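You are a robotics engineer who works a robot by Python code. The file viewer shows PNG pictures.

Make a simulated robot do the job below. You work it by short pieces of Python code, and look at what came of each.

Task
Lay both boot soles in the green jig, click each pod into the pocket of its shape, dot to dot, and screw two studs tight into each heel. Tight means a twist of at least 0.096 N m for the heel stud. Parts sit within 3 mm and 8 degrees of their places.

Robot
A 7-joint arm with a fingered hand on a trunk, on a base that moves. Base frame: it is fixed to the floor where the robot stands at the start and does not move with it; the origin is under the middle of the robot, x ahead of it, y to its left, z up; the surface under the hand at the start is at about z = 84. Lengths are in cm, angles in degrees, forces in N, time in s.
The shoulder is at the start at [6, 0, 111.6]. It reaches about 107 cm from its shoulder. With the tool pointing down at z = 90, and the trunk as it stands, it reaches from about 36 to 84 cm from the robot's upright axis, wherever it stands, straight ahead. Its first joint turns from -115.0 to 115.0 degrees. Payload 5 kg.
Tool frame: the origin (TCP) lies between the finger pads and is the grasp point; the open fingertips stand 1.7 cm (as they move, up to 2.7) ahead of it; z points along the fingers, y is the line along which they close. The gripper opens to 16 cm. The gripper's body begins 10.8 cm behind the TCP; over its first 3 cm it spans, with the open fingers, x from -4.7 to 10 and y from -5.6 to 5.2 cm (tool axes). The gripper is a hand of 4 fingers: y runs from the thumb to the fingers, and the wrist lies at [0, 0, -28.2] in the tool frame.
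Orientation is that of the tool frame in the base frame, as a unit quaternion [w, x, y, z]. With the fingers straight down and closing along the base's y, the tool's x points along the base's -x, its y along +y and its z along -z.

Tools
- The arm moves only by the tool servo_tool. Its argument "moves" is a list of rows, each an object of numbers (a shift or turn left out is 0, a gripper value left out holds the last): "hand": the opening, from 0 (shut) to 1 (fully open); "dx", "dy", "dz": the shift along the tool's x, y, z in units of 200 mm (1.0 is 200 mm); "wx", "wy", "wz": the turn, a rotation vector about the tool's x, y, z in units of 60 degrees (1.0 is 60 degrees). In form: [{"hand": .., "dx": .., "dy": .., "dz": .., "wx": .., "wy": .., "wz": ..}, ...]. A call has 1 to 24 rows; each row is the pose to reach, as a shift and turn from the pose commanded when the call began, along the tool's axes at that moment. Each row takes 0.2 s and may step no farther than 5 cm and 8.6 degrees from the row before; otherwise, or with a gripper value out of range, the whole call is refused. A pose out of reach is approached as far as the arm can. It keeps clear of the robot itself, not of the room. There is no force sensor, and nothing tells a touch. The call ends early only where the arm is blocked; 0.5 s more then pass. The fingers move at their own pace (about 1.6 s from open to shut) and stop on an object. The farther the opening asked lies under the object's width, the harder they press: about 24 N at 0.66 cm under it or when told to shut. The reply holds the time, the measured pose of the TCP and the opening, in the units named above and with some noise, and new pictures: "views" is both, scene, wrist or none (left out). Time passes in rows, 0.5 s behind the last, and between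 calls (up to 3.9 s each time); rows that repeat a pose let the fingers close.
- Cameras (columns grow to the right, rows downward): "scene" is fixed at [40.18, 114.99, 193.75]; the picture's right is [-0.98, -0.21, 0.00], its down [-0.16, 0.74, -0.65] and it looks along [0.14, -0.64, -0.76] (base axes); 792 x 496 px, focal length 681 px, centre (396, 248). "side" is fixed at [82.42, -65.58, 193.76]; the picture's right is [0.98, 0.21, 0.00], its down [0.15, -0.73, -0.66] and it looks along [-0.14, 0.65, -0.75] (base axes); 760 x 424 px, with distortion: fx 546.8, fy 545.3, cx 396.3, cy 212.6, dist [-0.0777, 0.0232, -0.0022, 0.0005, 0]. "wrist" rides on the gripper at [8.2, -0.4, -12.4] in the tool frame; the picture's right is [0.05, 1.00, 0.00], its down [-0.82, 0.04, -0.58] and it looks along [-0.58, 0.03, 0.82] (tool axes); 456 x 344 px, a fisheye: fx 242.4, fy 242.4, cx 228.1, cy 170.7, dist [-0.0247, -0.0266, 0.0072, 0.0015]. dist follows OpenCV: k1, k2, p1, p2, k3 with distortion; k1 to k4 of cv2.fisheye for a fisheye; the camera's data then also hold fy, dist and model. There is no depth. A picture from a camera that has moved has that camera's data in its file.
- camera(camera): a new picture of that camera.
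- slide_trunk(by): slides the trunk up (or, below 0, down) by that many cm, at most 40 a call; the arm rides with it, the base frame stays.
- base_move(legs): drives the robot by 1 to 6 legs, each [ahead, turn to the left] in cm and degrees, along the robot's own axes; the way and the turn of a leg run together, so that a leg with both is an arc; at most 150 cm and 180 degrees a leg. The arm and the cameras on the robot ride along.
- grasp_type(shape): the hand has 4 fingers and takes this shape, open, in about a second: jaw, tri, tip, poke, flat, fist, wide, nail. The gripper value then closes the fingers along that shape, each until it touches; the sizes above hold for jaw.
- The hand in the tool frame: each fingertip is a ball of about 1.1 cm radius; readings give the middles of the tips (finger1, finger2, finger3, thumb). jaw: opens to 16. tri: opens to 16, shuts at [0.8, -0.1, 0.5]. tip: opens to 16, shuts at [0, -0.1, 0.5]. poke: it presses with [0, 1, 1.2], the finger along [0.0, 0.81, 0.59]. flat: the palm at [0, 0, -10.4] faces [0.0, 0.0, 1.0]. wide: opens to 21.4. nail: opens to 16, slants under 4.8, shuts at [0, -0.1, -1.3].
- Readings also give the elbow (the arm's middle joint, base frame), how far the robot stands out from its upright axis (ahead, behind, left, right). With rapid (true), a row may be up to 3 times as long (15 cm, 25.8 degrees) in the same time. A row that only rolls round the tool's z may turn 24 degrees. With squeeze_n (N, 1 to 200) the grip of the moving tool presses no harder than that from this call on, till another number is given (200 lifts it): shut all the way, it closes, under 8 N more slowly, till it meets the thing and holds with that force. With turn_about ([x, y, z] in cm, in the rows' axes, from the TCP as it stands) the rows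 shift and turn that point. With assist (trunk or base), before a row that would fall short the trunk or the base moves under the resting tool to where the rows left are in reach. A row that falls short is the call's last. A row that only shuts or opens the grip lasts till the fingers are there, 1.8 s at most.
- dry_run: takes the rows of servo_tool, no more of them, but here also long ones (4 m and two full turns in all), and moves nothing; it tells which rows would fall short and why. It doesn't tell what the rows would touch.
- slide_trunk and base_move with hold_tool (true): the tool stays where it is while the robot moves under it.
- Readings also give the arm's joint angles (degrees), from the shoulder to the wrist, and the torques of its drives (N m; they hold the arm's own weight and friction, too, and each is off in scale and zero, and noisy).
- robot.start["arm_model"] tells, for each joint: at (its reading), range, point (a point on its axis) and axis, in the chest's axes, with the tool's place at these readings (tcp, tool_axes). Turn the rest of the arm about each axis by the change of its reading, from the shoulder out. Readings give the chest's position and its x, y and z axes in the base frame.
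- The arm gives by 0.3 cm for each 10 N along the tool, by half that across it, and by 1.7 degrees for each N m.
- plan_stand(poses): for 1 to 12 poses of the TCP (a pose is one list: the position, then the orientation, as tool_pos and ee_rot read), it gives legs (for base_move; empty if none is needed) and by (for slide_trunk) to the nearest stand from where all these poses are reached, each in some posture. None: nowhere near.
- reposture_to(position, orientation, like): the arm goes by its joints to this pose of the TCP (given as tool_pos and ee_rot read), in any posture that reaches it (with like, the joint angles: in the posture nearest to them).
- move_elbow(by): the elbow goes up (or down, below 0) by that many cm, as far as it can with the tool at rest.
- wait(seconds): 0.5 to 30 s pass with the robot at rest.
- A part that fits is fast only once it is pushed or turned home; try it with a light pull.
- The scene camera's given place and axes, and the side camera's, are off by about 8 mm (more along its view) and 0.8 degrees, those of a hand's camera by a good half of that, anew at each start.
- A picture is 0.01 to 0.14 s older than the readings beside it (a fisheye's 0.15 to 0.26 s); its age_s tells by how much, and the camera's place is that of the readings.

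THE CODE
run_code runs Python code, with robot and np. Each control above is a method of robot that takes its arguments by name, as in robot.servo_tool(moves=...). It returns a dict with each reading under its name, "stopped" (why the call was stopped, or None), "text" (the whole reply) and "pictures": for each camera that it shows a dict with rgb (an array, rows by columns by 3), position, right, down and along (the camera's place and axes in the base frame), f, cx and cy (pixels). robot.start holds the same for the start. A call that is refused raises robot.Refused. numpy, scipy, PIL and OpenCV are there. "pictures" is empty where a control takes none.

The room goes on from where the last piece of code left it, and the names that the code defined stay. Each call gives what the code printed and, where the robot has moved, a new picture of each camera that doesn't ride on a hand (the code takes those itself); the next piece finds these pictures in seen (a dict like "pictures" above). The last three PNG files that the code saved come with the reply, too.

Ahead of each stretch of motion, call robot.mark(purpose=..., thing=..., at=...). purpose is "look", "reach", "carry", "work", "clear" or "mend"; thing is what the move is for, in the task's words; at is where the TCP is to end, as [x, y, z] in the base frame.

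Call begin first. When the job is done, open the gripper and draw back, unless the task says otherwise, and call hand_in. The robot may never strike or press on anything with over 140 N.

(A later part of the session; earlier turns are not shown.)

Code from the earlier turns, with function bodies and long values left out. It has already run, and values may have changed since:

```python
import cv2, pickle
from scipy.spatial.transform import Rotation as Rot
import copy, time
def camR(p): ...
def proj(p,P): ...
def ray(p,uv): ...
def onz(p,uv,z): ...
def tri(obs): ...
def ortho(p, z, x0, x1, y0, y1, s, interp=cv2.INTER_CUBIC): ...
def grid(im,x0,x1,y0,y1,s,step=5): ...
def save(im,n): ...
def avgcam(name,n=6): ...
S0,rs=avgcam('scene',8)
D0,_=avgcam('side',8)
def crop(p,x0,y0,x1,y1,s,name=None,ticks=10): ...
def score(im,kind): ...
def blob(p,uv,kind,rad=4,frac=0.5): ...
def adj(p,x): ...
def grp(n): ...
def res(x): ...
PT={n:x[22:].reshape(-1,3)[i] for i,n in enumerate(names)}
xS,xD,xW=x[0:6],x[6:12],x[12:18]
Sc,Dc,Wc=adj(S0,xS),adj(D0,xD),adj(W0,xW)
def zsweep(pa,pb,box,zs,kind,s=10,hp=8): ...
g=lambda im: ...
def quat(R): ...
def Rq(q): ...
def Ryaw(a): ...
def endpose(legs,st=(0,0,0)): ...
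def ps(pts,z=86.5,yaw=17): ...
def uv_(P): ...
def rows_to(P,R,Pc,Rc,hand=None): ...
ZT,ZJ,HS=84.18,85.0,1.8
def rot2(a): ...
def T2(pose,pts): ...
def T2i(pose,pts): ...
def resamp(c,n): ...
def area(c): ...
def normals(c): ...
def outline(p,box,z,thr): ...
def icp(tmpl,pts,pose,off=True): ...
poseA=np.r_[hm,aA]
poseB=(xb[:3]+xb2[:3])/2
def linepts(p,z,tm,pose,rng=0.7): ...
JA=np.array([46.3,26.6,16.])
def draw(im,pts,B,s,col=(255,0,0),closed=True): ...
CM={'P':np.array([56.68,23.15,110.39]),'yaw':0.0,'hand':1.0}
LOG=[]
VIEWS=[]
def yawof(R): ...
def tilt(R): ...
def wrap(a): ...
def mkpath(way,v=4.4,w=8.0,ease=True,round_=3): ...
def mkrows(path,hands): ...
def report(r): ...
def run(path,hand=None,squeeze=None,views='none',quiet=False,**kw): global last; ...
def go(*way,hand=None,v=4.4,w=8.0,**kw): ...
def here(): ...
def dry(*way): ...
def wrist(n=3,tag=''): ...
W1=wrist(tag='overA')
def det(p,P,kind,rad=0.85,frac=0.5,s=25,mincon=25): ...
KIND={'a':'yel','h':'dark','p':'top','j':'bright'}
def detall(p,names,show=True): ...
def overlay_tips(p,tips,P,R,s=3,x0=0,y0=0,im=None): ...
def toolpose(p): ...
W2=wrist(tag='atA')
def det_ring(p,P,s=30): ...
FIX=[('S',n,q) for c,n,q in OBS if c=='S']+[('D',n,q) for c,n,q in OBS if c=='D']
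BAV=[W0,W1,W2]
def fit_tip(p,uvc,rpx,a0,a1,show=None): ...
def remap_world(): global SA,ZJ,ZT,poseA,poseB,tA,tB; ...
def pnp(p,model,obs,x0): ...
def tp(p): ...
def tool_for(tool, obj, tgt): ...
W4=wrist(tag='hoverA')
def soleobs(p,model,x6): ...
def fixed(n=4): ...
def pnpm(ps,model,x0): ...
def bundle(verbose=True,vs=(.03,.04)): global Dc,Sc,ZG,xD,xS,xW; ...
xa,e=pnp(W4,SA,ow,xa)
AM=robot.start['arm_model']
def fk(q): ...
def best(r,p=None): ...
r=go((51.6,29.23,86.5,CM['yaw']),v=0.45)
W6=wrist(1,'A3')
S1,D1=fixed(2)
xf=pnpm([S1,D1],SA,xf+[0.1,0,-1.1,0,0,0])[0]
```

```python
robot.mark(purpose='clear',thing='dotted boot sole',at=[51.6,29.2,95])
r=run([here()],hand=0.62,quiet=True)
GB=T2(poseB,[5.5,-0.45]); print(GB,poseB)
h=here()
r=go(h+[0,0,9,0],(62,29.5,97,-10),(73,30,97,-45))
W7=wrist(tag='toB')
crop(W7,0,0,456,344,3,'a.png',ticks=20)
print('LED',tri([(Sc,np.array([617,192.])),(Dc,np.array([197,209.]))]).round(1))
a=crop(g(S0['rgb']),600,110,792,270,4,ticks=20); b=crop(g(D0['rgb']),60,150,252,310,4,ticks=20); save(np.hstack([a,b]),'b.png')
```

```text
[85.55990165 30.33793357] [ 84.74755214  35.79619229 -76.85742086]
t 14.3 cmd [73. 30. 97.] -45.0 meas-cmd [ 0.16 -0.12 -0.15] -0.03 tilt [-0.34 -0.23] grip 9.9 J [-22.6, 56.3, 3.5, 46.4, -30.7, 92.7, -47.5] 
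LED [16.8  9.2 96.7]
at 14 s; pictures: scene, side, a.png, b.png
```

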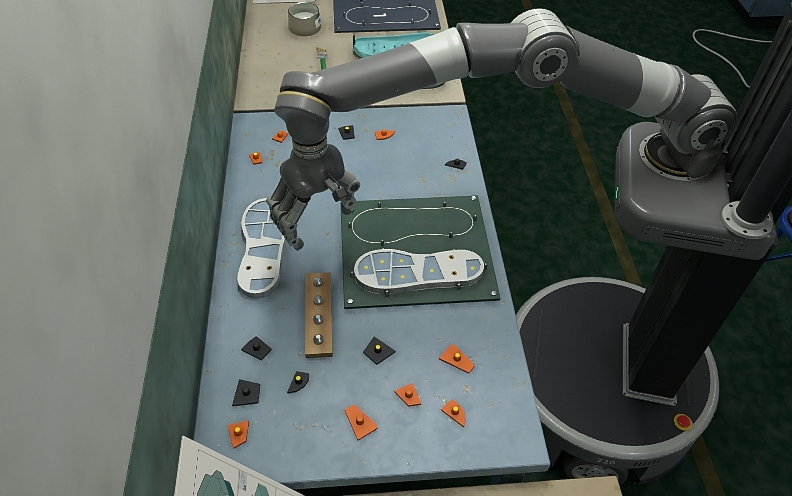

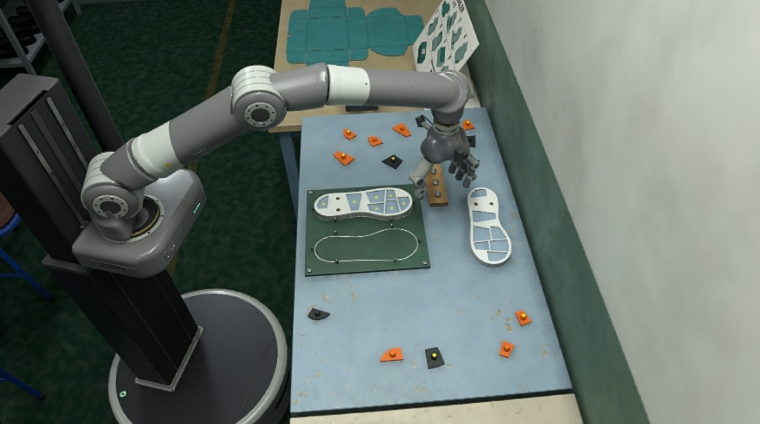

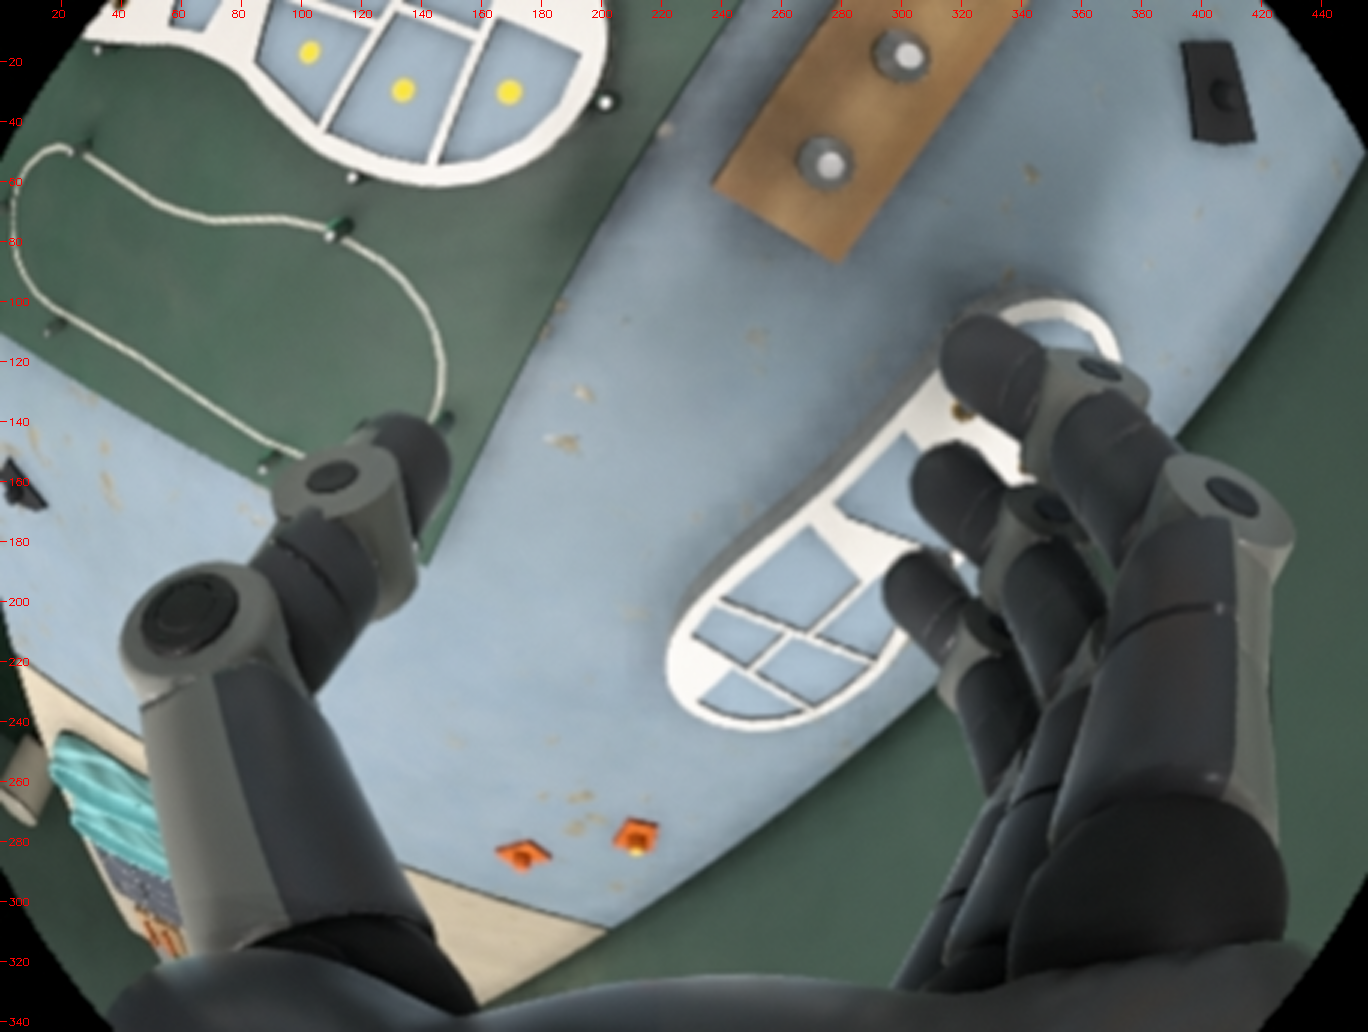

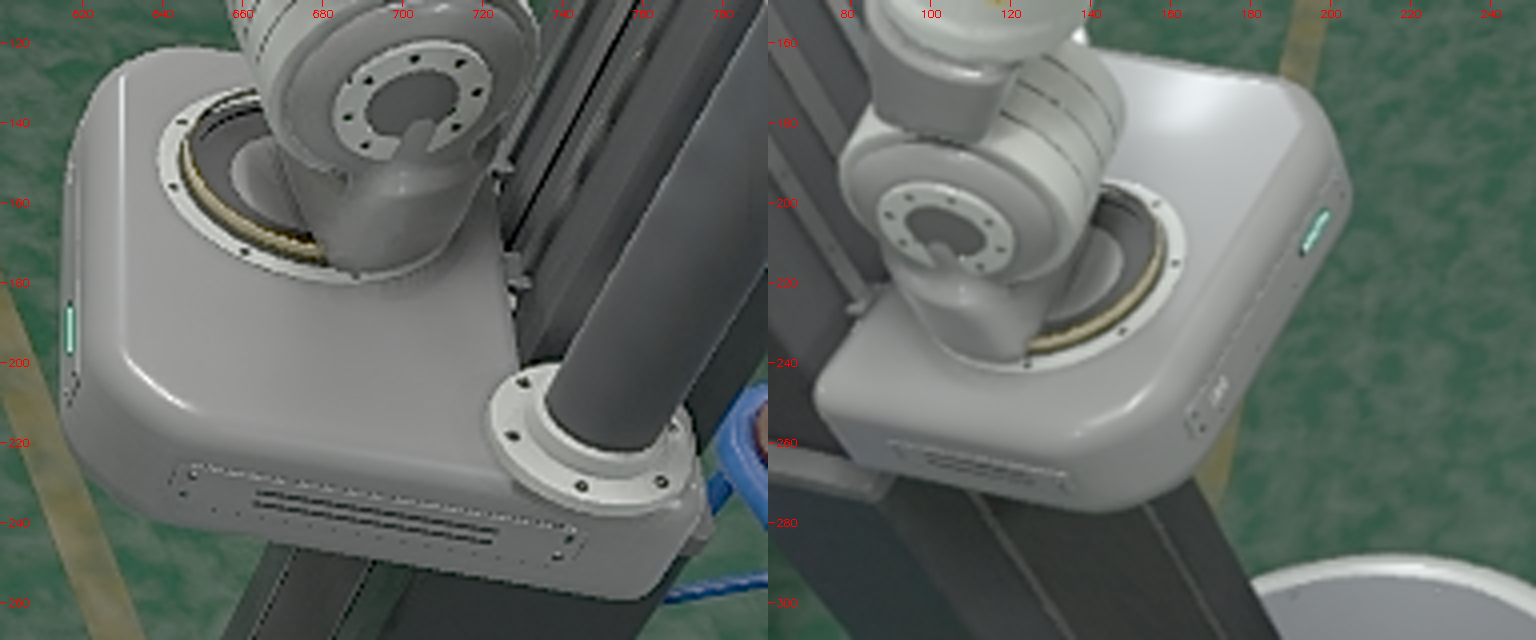

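```python
S2,D2=fixed(6)
xA,e,_=pnpm([S2,D2],SA,xf); print('A in jig',xA.round(2))
def x6pts(x6,m): return Rot.from_euler('xyz',x6[3:],degrees=True).apply(m)+x6[:3]
KIND.update(b='yel',i='dark',s='bright')
nmap={n:('b'+n[1:] if n[0]=='a' else 'i'+n[1:]) for n in SA}
for n,m in SA.items(): PT[nmap[n]]=x6pts(xA,m)
for c,p in (('S',S2),('D',D2)):
    for n,q in soleobs(p,SA,xA).items(): FIX.append((c,nmap[n],q))
W7['obs']={nmap[n]:q for n,q in soleobs(W7,SA,xA).items() if n in('a2','a4','aT')}; W7['obs'].update(detall(W7,['p6','hB1'])); print(W7['obs'])
W6['obs']={nmap[n]:q for n,q in soleobs(W6,SA,xA).items()}; W6['obs'].update(detall(W6,['hB1','hB2']))
BAV+= [W6,W7]; bundle(vs=(.07,.08)); remap_world()
robot.mark(purpose='reach',thing='plain boot sole',at=[GB[0],GB[1],86])
r=robot.base_move(legs=[[0,35.8],[22.5,0]],hold_tool=True); print(r['text'])
```

```text
A in jig [46.55 26.88 84.66  0.16 -0.15 17.1 ]
p6 [211.6 283.5] r 0.47 [ 0.17 -0.13]
{'b2': array([102.76664288,  16.96262177]), 'b4': array([134.01954517,  29.59152061]), 'bT': array([169.41944502,  30.22282871]), 'p6': array([211.58164623, 283.54482836])}
hB1 [194.1 320.4] r 0.43 [0.44 0.09]
hB2 [193.2 326.8] r 0.42 [ 0.35 -0.04]
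[[ 0.04  0.07  0.56  0.23 -0.48  0.52]
 [-0.32  0.18 -1.03  0.12  0.02  0.11]
 [-0.04  0.04  0.26 -0.14 -0.04 -0.26]] 
sd [0.05 0.04 0.07 0.08 0.11 0.1 ] {'a': 85.27, 'b': 86.1, 'f': 88.29, 'h': 85.66, 'i': 86.45, 'j': 84.98, 'p': 85.51} 0.08
0 rms px 0.06 
1 rms px 0.1 
2 rms px 0.12 ('start', array([ 0.06,  0.04, -0.02]), array([-0.02,  0.04, -0.01]))
3 rms px 0.08 ('overA', array([-0.  ,  0.02,  0.03]), array([-0.01, -0.02,  0.04]))
4 rms px 0.06 ('atA', array([ 0.01, -0.03,  0.08]), array([-0.  ,  0.05,  0.  ]))
5 rms px 0.08 ('hoverA', array([ 0.01, -0.05, -0.09]), array([ 0.02, -0.  , -0.02]))
6 rms px 0.1 ('A3', array([-0.05,  0.01, -0.01]), array([ 0.01, -0.05, -0.02]))
7 rms px 0.04 ('toB', array([-0.03,  0.02, -0.01]), array([-0.01, -0.01,  0.03]))
tips [ 0.1 -0.4  0.4  0.3 -0.9  0.   0.1  1.6  0.1  0.3 -0.3 -0.1  0.1 -1.1  0.4 -0.2]
A [63.3  -2.57 20.19] B [ 84.77  35.75 -76.93   0.02] [ 84.77  35.69 -76.95  -0.03] [84.77793481 35.75442449 85.65821676]
JA [[46.62, 26.86, 16.95, 0.0], [46.59, 26.87, 17.0, 0.02]]
JB [[50.59, 13.8, 16.73, 0.01], [50.58, 13.83, 16.76, 0.02]]
time: 24.6
tool_pos: [73.26, 30.09, 96.95]
ee_rot: [-0.002, 0.38, 0.925, 0.001]
grip_width: 9.9
shape: jaw
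fingertips: [[2.99, 6.06, 0.57], [-0.09, 6.03, 0.56], [-3.03, 6.08, 0.71], [-0.01, -6.22, 0.39]]
joint angles: [18.2, 22.2, -4.0, 105.4, -14.5, 61.5, -48.7]
joint torques: [1.02, -24.66, 0.16, -10.13, 0.3, 0.2, 0.03]
elbow: [40.53, 22.22, 145.62]
trunk travel left (down, up): [-72.5, 26.5]
robot x, y, heading: [18.42, 13.15, 36.1]
stands out: [63.7, 30.2, 34.5, 34.5]
chest position: [18.4, 13.41, 111.51]
chest axes: [[0.8073, 0.5901, 0.0002], [-0.5901, 0.8073, 0.0], [-0.0001, -0.0001, 1.0]]
at 25 s; pictures: scene, side
```

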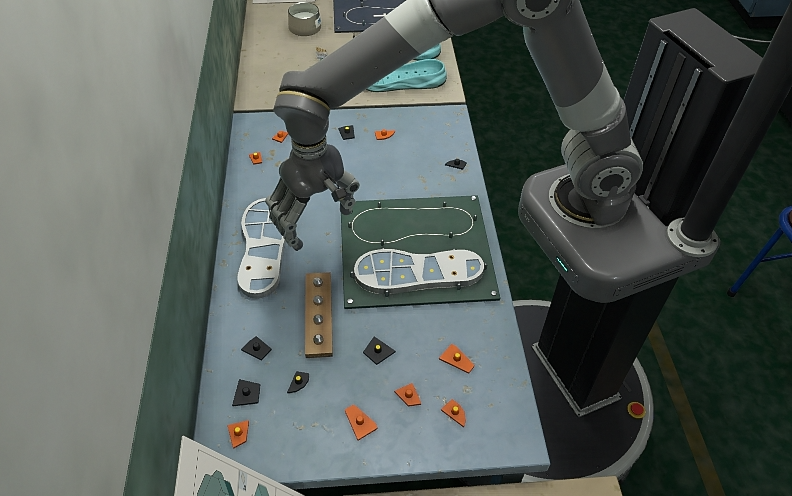

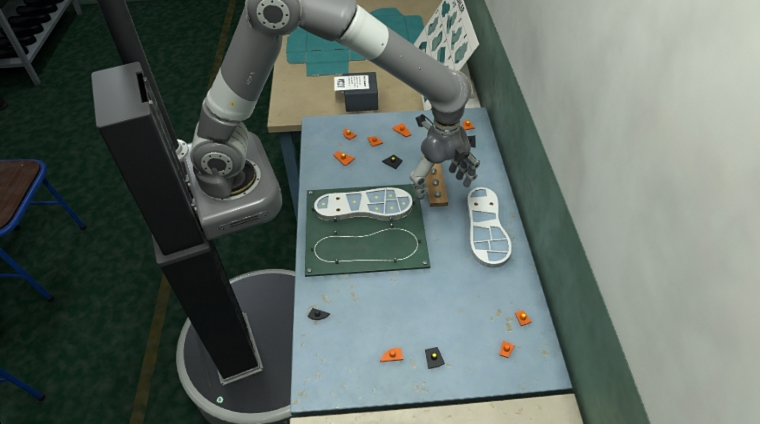

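```python
import re, ast
def drytips(d):
    t=robot.dry_run(moves=[dict(dx=float(d[0]/20),dy=float(d[1]/20),dz=float(d[2]/20))])['text']
    return np.array(ast.literal_eval(t.split('(base frame): ')[-1].split('\n')[0])),('every row' in t)
def sync(r,n=24):
    rng=np.random.default_rng(1); ds=rng.uniform(-1,1,(n,3))*[9,9,9]; A=[];Bm=[]
    for d in ds:
        t,ok=drytips(d)
        if ok: A.append(d);Bm.append(t.mean(0))
    A=np.array(A);Bm=np.array(Bm); R=Rot.align_vectors(Bm-Bm.mean(0),A-A.mean(0))[0].as_matrix()
    c=(Bm-A@R.T); P=c.mean(0)-R@np.mean(r['fingertips'],0)
    return P,R,c.std(0),len(A)
t=time.time(); Pc,Rc,sd,n=sync(r); print(time.time()-t,Pc.round(2),yawof(Rc).round(2),tilt(Rc).round(2),sd.round(3),n)
W8=wrist(tag='afterdrive'); print(tp(W8),best(r,W8))
print(detall(W8,['b2','b4','bT','p6']))
```

```text
1.729118824005127 [73.18 30.12 96.89] -44.85 [-0.19  0.04] [0.016 0.008 0.017] 24
[ 73.10764577  30.11722243  96.96222187 -44.89339808] [73.23223228 30.10175991 96.92660536]
Traceback (most recent call last):
  File "code26", line 16, in <module>
    print(detall(W8,['b2','b4','bT','p6']))
          ~~~~~~^^^^^^^^^^^^^^^^^^^^^^^^^^
  File "code12", line 21, in detall
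    r=det(q,PT[n],KIND[n[0]],rad={'h':0.6,'j':0.95,'a':0.85,'p':0.8}[n[0]])
                                 ~~~~~~~~~~~~~~~~~~~~~~~~~~~~~~~~~~~^^^^^^
KeyError: 'b'
at 25 s; pictures: scene, side
```

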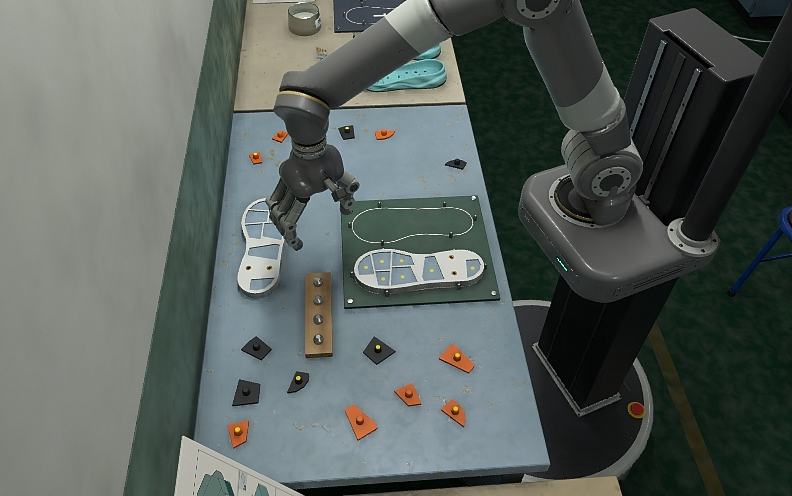

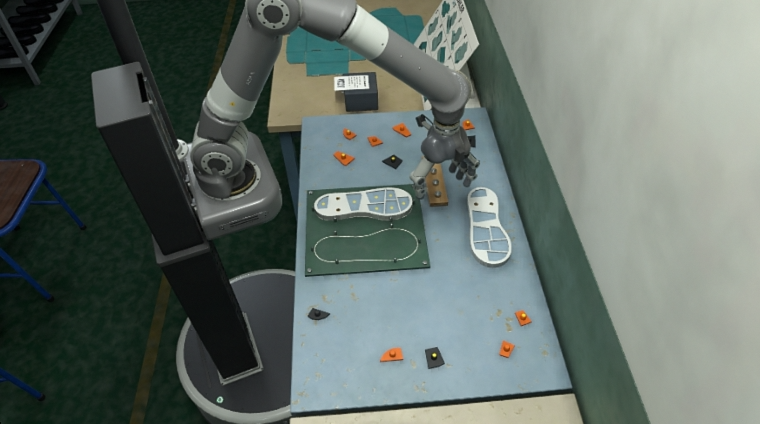

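```python
RAD={'h':0.6,'j':0.95,'a':0.85,'p':0.8,'b':0.85,'i':0.6,'s':0.8}
def detall(p,names,show=True):
    q=adj(p,xW) if p.get('model')=='fisheye' else p; o={}
    for n in names:
        r=det(q,PT[n],KIND[n[0]],rad=RAD[n[0]])
        if r is not None:
            o[n]=r[0]
            if show: print(n,r[0].round(1),'r',round(r[1],2),(r[2]-PT[n]).round(2)[:2])
    return o
detall(W8,['b2','b4','bT','p6'])
CM['P']=Pc;CM['yaw']=float(yawof(Rc));CM['R']=Rc
def mkrows(path,hands):
    Rc=CM.get('R'); Rc=Ryaw(CM['yaw']) if Rc is None else Rc; rows=[]
    for q,h in zip(path,hands):
        d=Rc.T@(q[:3]-CM['P'])/20
        w=np.degrees(Rot.from_matrix(Rc.T@Ryaw(q[3])).as_rotvec())
        if abs(q[3]-CM['yaw'])>179.0: w=np.array([0,0,-(q[3]-CM['yaw'])])
        w=w/60
        rows.append(dict(dx=float(d[0]),dy=float(d[1]),dz=float(d[2]),wx=float(w[0]),wy=float(w[1]),wz=float(w[2]),hand=float(h)))
    return rows
def run(path,hand=None,squeeze=None,views='none',quiet=False,**kw):
    global last
    path=np.array(path,float)
    hands=np.full(len(path),CM['hand']) if hand is None else np.broadcast_to(np.array(hand,float),(len(path),))
    nch=int(np.ceil(len(path)/24)); 
    for ch in np.array_split(np.arange(len(path)),nch):
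        k=dict(kw)
        if squeeze is not None:k['squeeze_n']=squeeze
        r=robot.servo_tool(moves=mkrows(path[ch],hands[ch]),views=views,**k)
        CM['P']=path[ch[-1],:3].copy();CM['yaw']=float(path[ch[-1],3]);CM['hand']=float(hands[ch[-1]]);CM['R']=None; last=r
        LOG.append((CM['P'].copy(),CM['yaw'],{k:v for k,v in r.items() if k!='pictures'}))
        if not quiet or r['stopped']: report(r)
        if r['stopped'] or 'short' in r['text']: print(r['text']); raise RuntimeError('stopped')
    return r
GB=T2(poseB,[5.2,-0.43]); yB=poseB[2]
r=go((GB[0]-2,GB[1],96,yB+3),(GB[0],GB[1],92,yB))
W9=wrist(tag='overB'); print(best(r,W9).round(2))
crop(W9,0,0,456,344,3,'a.png',ticks=20)
for n in ('hB1','hB2'): q=det_ring(adj(W9,xW),PT[n]); print(q,q[2]-PT[n])
```

```text
b2 [99.6 17.1] r 0.35 [-0.24 -0.07]
b4 [130.5  29.6] r 0.36 [-0.23 -0.06]
bT [165.4  30.3] r 0.36 [-0.22 -0.06]
p6 [208.6 283.5] r 0.46 [-0.12 -0.2 ]
t 26.2 cmd [85.53 30.55 92.  ] -76.9 meas-cmd [-0.23 -0.    0.13] 0.01 tilt [-0.09  0.07] grip 9.9 J [17.1, 41.6, -10.2, 81.5, -10.4, 67.7, -24.5] 
[85.32 30.52 92.04]
(array([213.54592491,  57.65679223]), np.float64(0.6013612878045258), array([82.7549327 , 35.3521974 , 85.65957664])) [0.03253192 0.06675106 0.        ]
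(array([268.59412126,  61.01770078]), np.float64(0.5719718764648081), array([86.83279766, 36.29557276, 85.65685687])) [-0.00067118  0.07217011  0.        ]
at 26 s; pictures: scene, side, a.png
```

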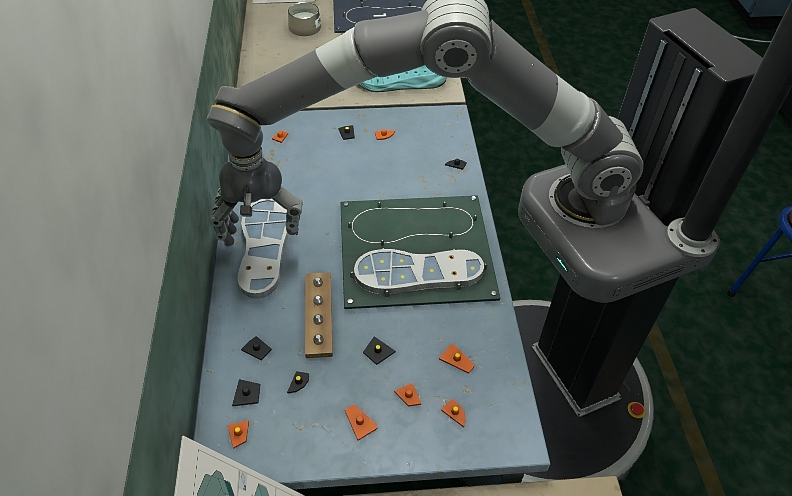

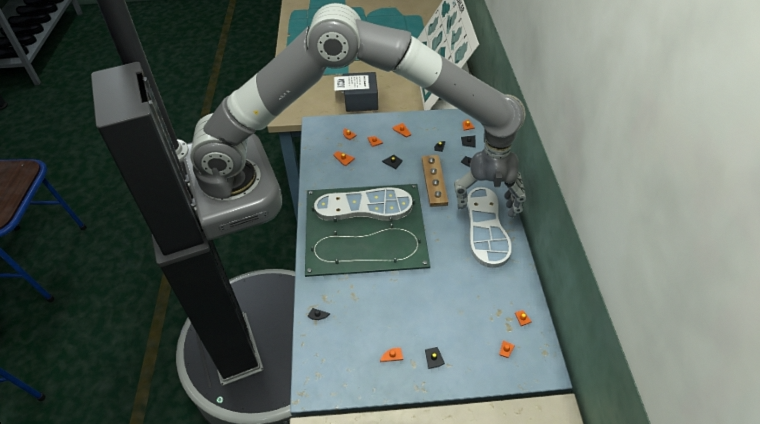

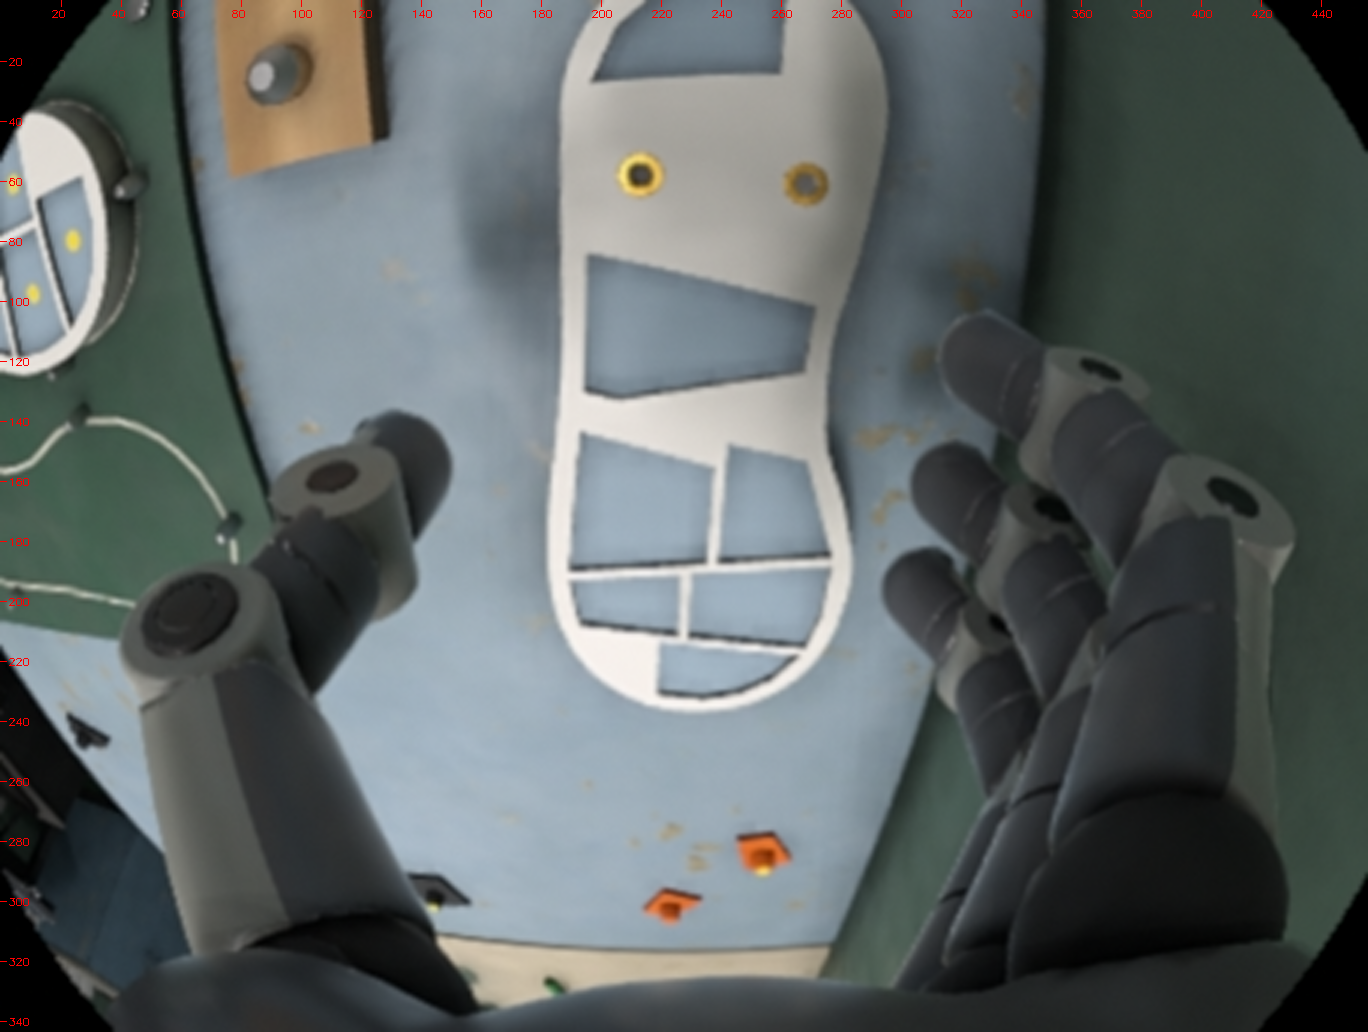

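```python
r=go((GB[0]+0.05,GB[1],85.72,yB),v=3)
W10=wrist(tag='atB'); print(best(r,W10).round(2))
r=run([here()],hand=0.38,squeeze=18); print(r['fingertips'])
W11=wrist(tag='gripB'); print(best(r,W11).round(2))
crop(W11,0,0,456,344,3,'a.png',ticks=20)
def ortho_f(p,pose,z,x0,x1,y0,y1,s):
    xs=x0+(np.arange(int((x1-x0)*s))+.5)/s; ys=y1-(np.arange(int((y1-y0)*s))+.5)/s
    X,Y=np.meshgrid(xs,ys); Q=T2(pose,np.stack([X,Y],-1)); uv=proj(p,np.dstack([Q,np.full(X.shape,z)])).astype(np.float32)
    return cv2.remap(p['rgb'],uv[...,0],uv[...,1],cv2.INTER_CUBIC)
BS=(-7,21,-6,6)
save(np.vstack([grid(ortho_f(adj(v,xW),ps_,ZG['h']+0.01,*BS,45),*BS,45,1) for v,ps_ in ((W1,poseA),(W2,poseA))]),'b.png')
save(np.vstack([grid(ortho_f(adj(v,xW),ps_,ZG['h']+0.01,*BS,45),*BS,45,1) for v,ps_ in ((W9,poseB),(W10,poseB))]),'c.png')
```

```text
t 27.3 cmd [85.58 30.55 85.72] -76.9 meas-cmd [0.02 0.01 0.12] -0.08 tilt [0.07 0.09] grip 9.89 J [17.7, 46.6, -9.3, 82.5, -7.5, 60.2, -22.7] 
[85.56 30.53 85.84]
t 28.4 cmd [85.58 30.55 85.72] -76.9 meas-cmd [0.05 0.02 0.14] -0.08 tilt [0.23 0.11] grip 7.34 J [17.7, 46.5, -9.3, 82.6, -7.4, 60.1, -22.6] 
[[2.98, 4.57, 0.67], [0.04, 4.25, 0.57], [-3.01, 4.94, 0.68], [0.01, -5.08, 0.37]]
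[85.59 30.54 85.83]
at 28 s; pictures: scene, side, a.png, b.png, c.png
```

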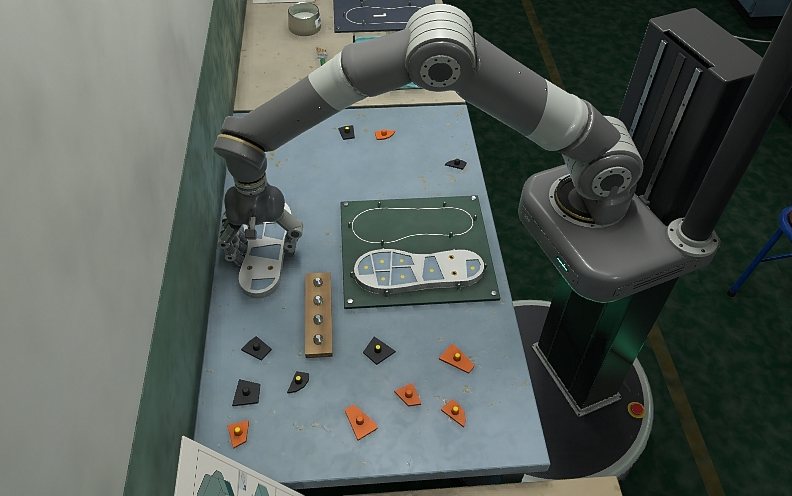

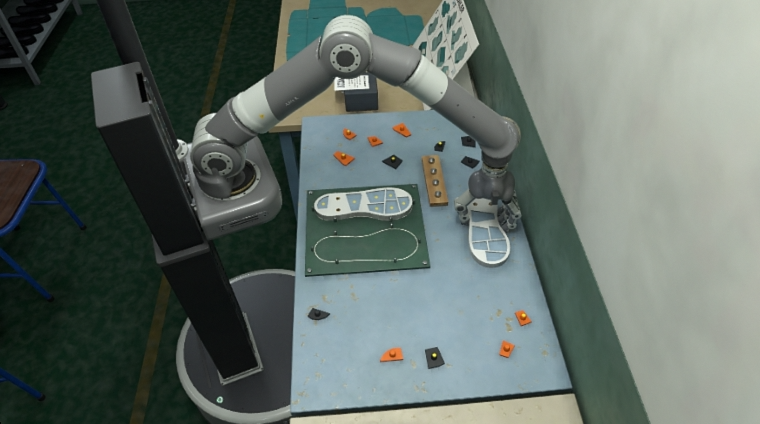

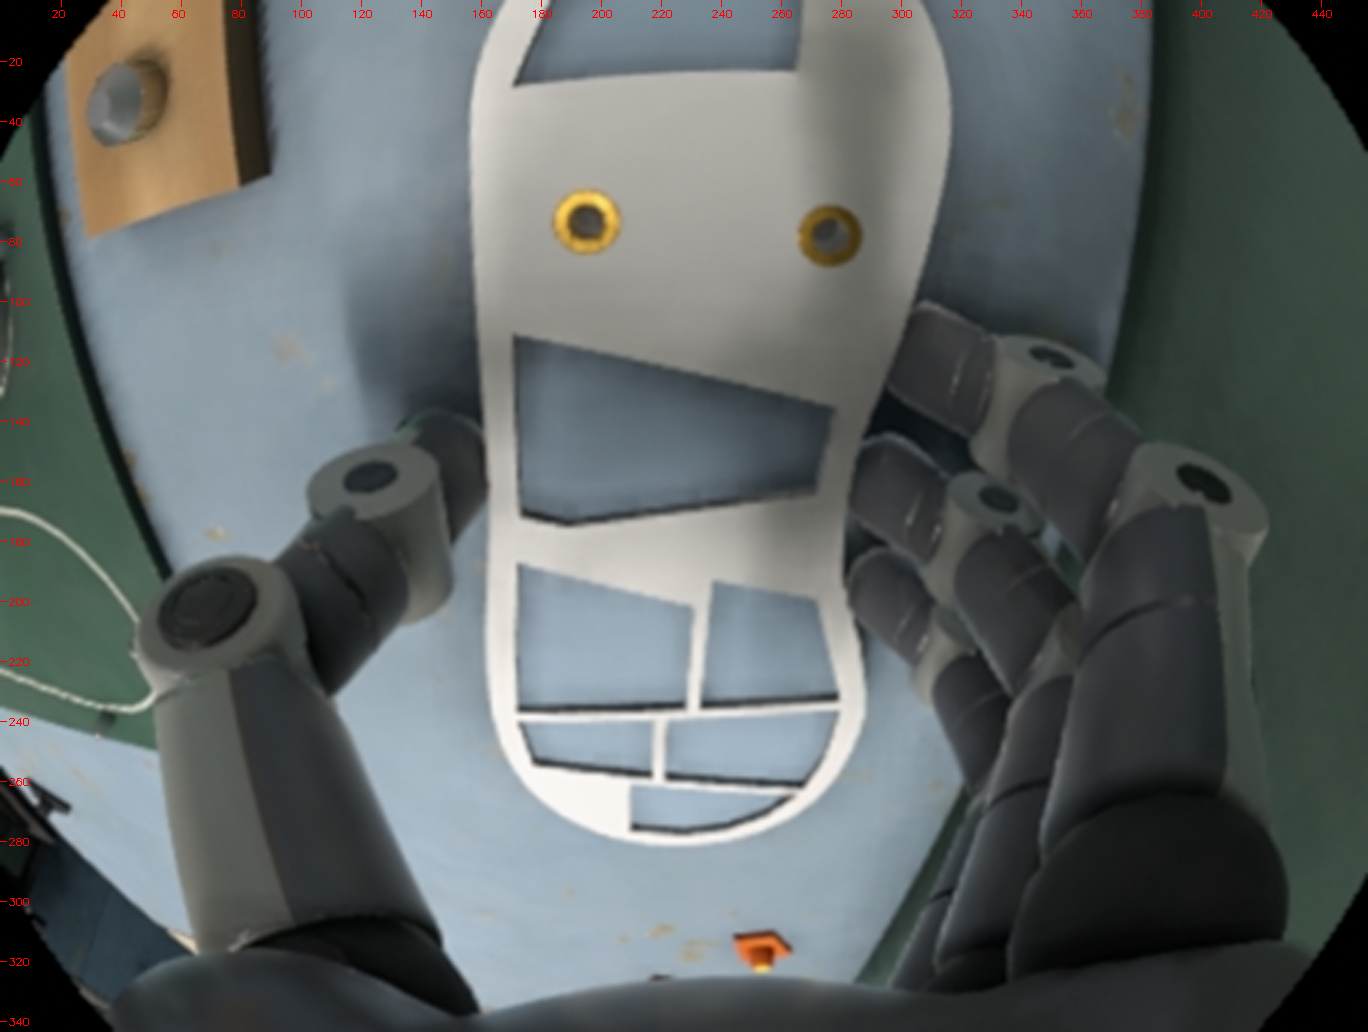

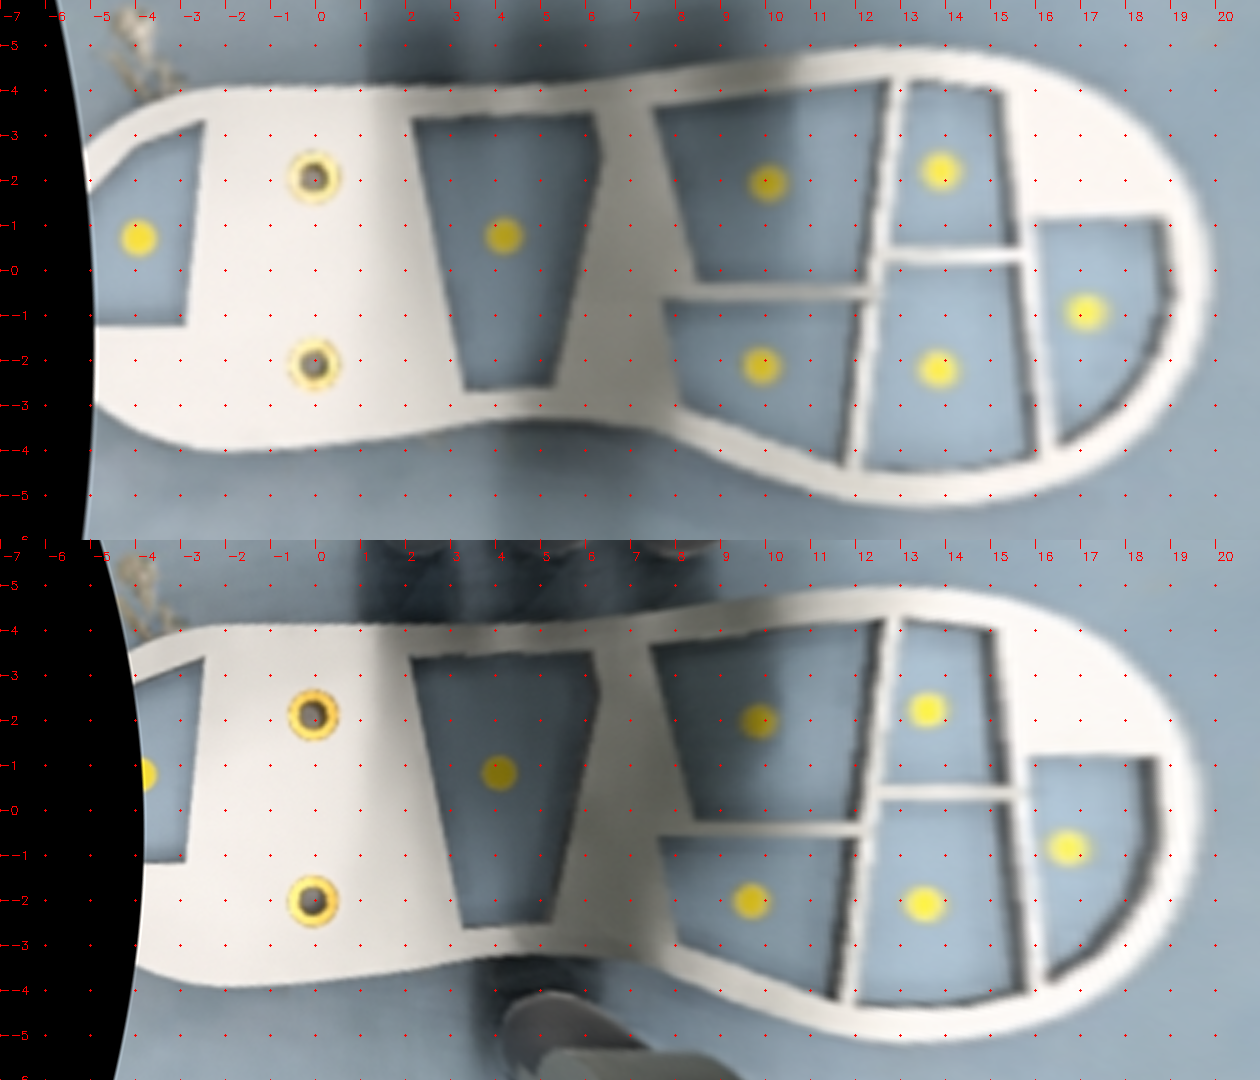

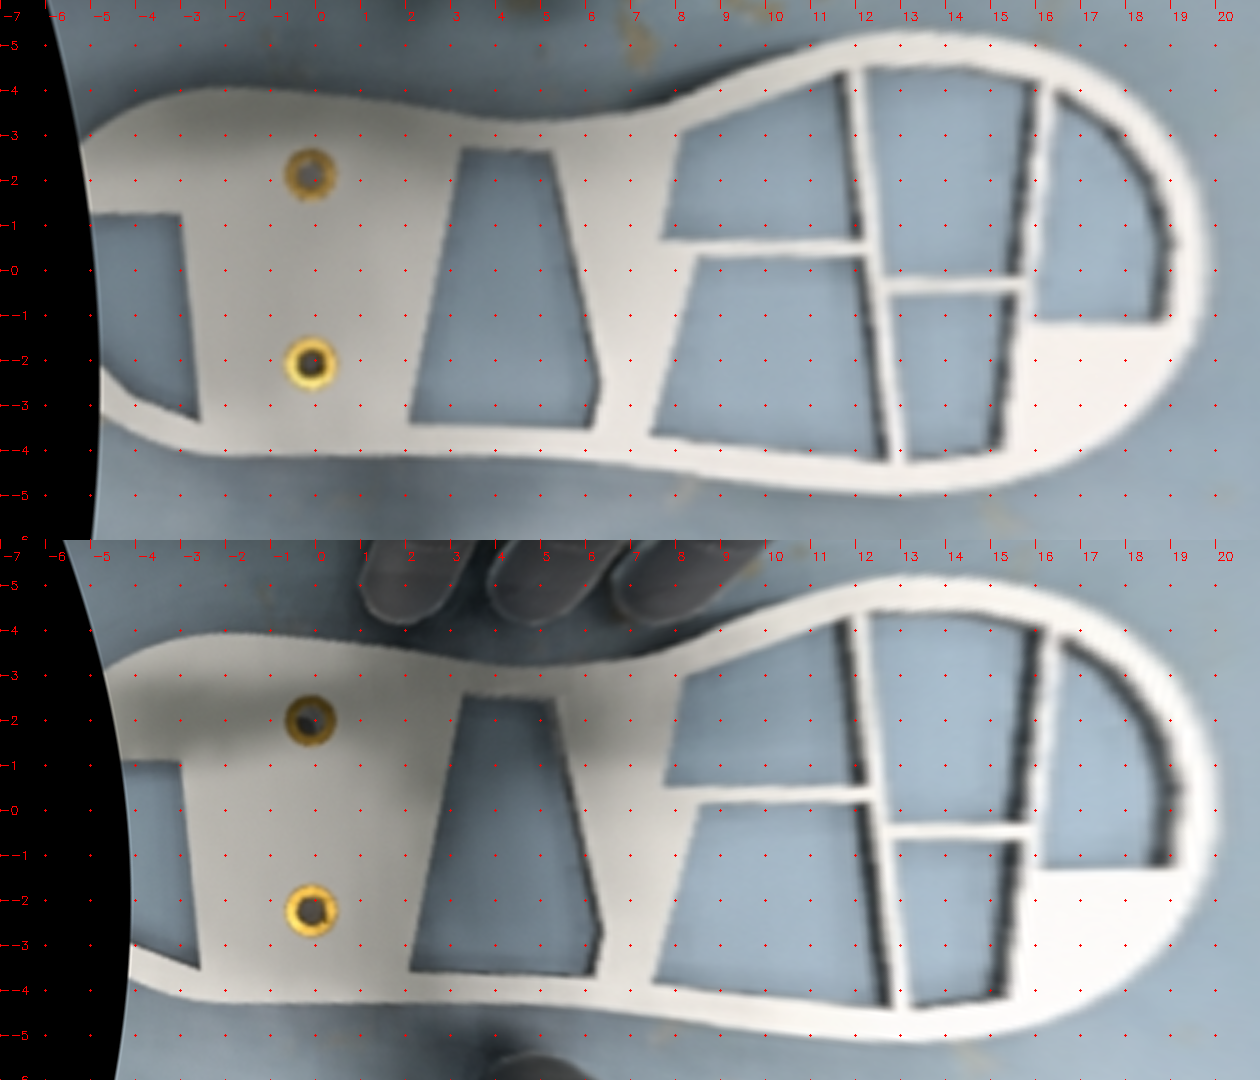

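```python
PK={'H':[(-2.45,3.35),(-4.1,2.75),(-5.1,1.7),(-5.5,0.3),(-5.4,-1.2),(-2.9,-1.2)],
'M':[(2.15,3.4),(3.3,-2.7),(5.3,-2.6),(6.4,2.55),(6.2,3.5)],
'1':[(7.5,3.65),(8.5,-0.3),(12.25,-0.3),(12.8,4.25)],
'2':[(7.7,-0.6),(8.15,-3.05),(11.8,-4.45),(12.2,-0.6)],
'3':[(12.7,0.5),(15.65,0.5),(15.3,4.0),(13.15,4.25)],
'4':[(12.65,0.2),(12.15,-4.45),(14.4,-4.5),(16.1,-4.1),(15.7,0.2)],
'T':[(16.0,1.2),(16.5,-3.95),(17.7,-3.2),(18.6,-2.1),(19.1,-0.5),(19.0,1.2)]}
PK={k:np.array(v) for k,v in PK.items()}
def wc(p): return adj(p,xW) if p.get('model')=='fisheye' else p
XV={}
for v,x0 in ((W1,np.r_[poseA[:2],ZT,0,0,poseA[2]]),(W2,np.r_[poseA[:2],ZT,0,0,poseA[2]]),(W4,xa),(W6,xA)):
    xx,e=pnp(v,SA,soleobs(v,SA,x0),x0); XV[v['tag']]=xx; print(v['tag'],xx.round(2),round(e,2))
def ortho6(p,x6,z,x0,x1,y0,y1,s):
    xs=x0+(np.arange(int((x1-x0)*s))+.5)/s; ys=y1-(np.arange(int((y1-y0)*s))+.5)/s
    X,Y=np.meshgrid(xs,ys); Q=x6pts(x6,np.stack([X,Y,np.full(X.shape,z)],-1).reshape(-1,3)).reshape(X.shape+(3,)); uv=proj(p,Q).astype(np.float32)
    return cv2.remap(p['rgb'],uv[...,0],uv[...,1],cv2.INTER_CUBIC)
S2=adj({**S2,**{k:S0[k] for k in('position','right','down','along')}},xS); D2=adj({**D2,**{k:D0[k] for k in('position','right','down','along')}},xD)
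xA=pnpm([S2,D2],SA,xA)[0]; print(xA.round(2))
b1=(-7,0,-4,4.5); b2=(11,20.5,-5.5,3); s=70
xB0=np.r_[poseB[:2],ZT,0,0,poseB[2]]
r1=np.hstack([grid(ortho6(S2,xA,1.8,*b1,s),*b1,s,1),grid(ortho6(D2,xA,1.8,*b1,s),*b1,s,1),grid(ortho6(Sc,xB0,1.8,-7,0,-4.5,4,s)[::-1],*b1,s,1)])
save(r1,'a.png')
im=grid(ortho6(wc(W7),xA,1.8,*b2,100),*b2,100,1)
for k in PK: draw(im,PK[k],b2,100)
save(im,'b.png')
print(SA)
```

```text
overA [63.32 -2.59 83.8  -0.17 -0.1  20.25] 0.04
atA [63.28 -2.53 83.79  0.12  0.1  20.21] 0.05
hoverA [46.65 26.95 87.08 -0.06  0.94 16.97] 0.05
A3 [46.65 26.86 84.7  -0.04 -0.15 16.95] 0.05
[46.59 26.87 84.68  0.19 -0.16 17.01]
{'aH': array([-3.94852019,  0.75425044,  1.40146564]), 'aM': array([4.35768737, 0.79109773, 1.4008701 ]), 'a1': array([10.36060999,  1.98212363,  1.40184097]), 'a2': array([10.1852976 , -2.16475526,  1.40191838]), 'a3': array([14.26804095,  2.25484889,  1.39949137]), 'a4': array([14.20786175, -2.24293815,  1.39702185]), 'aT': array([17.5374422 , -0.93952914,  1.39738317]), 'hA1': array([-0.        ,  2.09110859,  1.78856552]), 'hA2': array([-0.        , -2.09110859,  1.79024049])}
at 28 s; pictures: a.png, b.png
```

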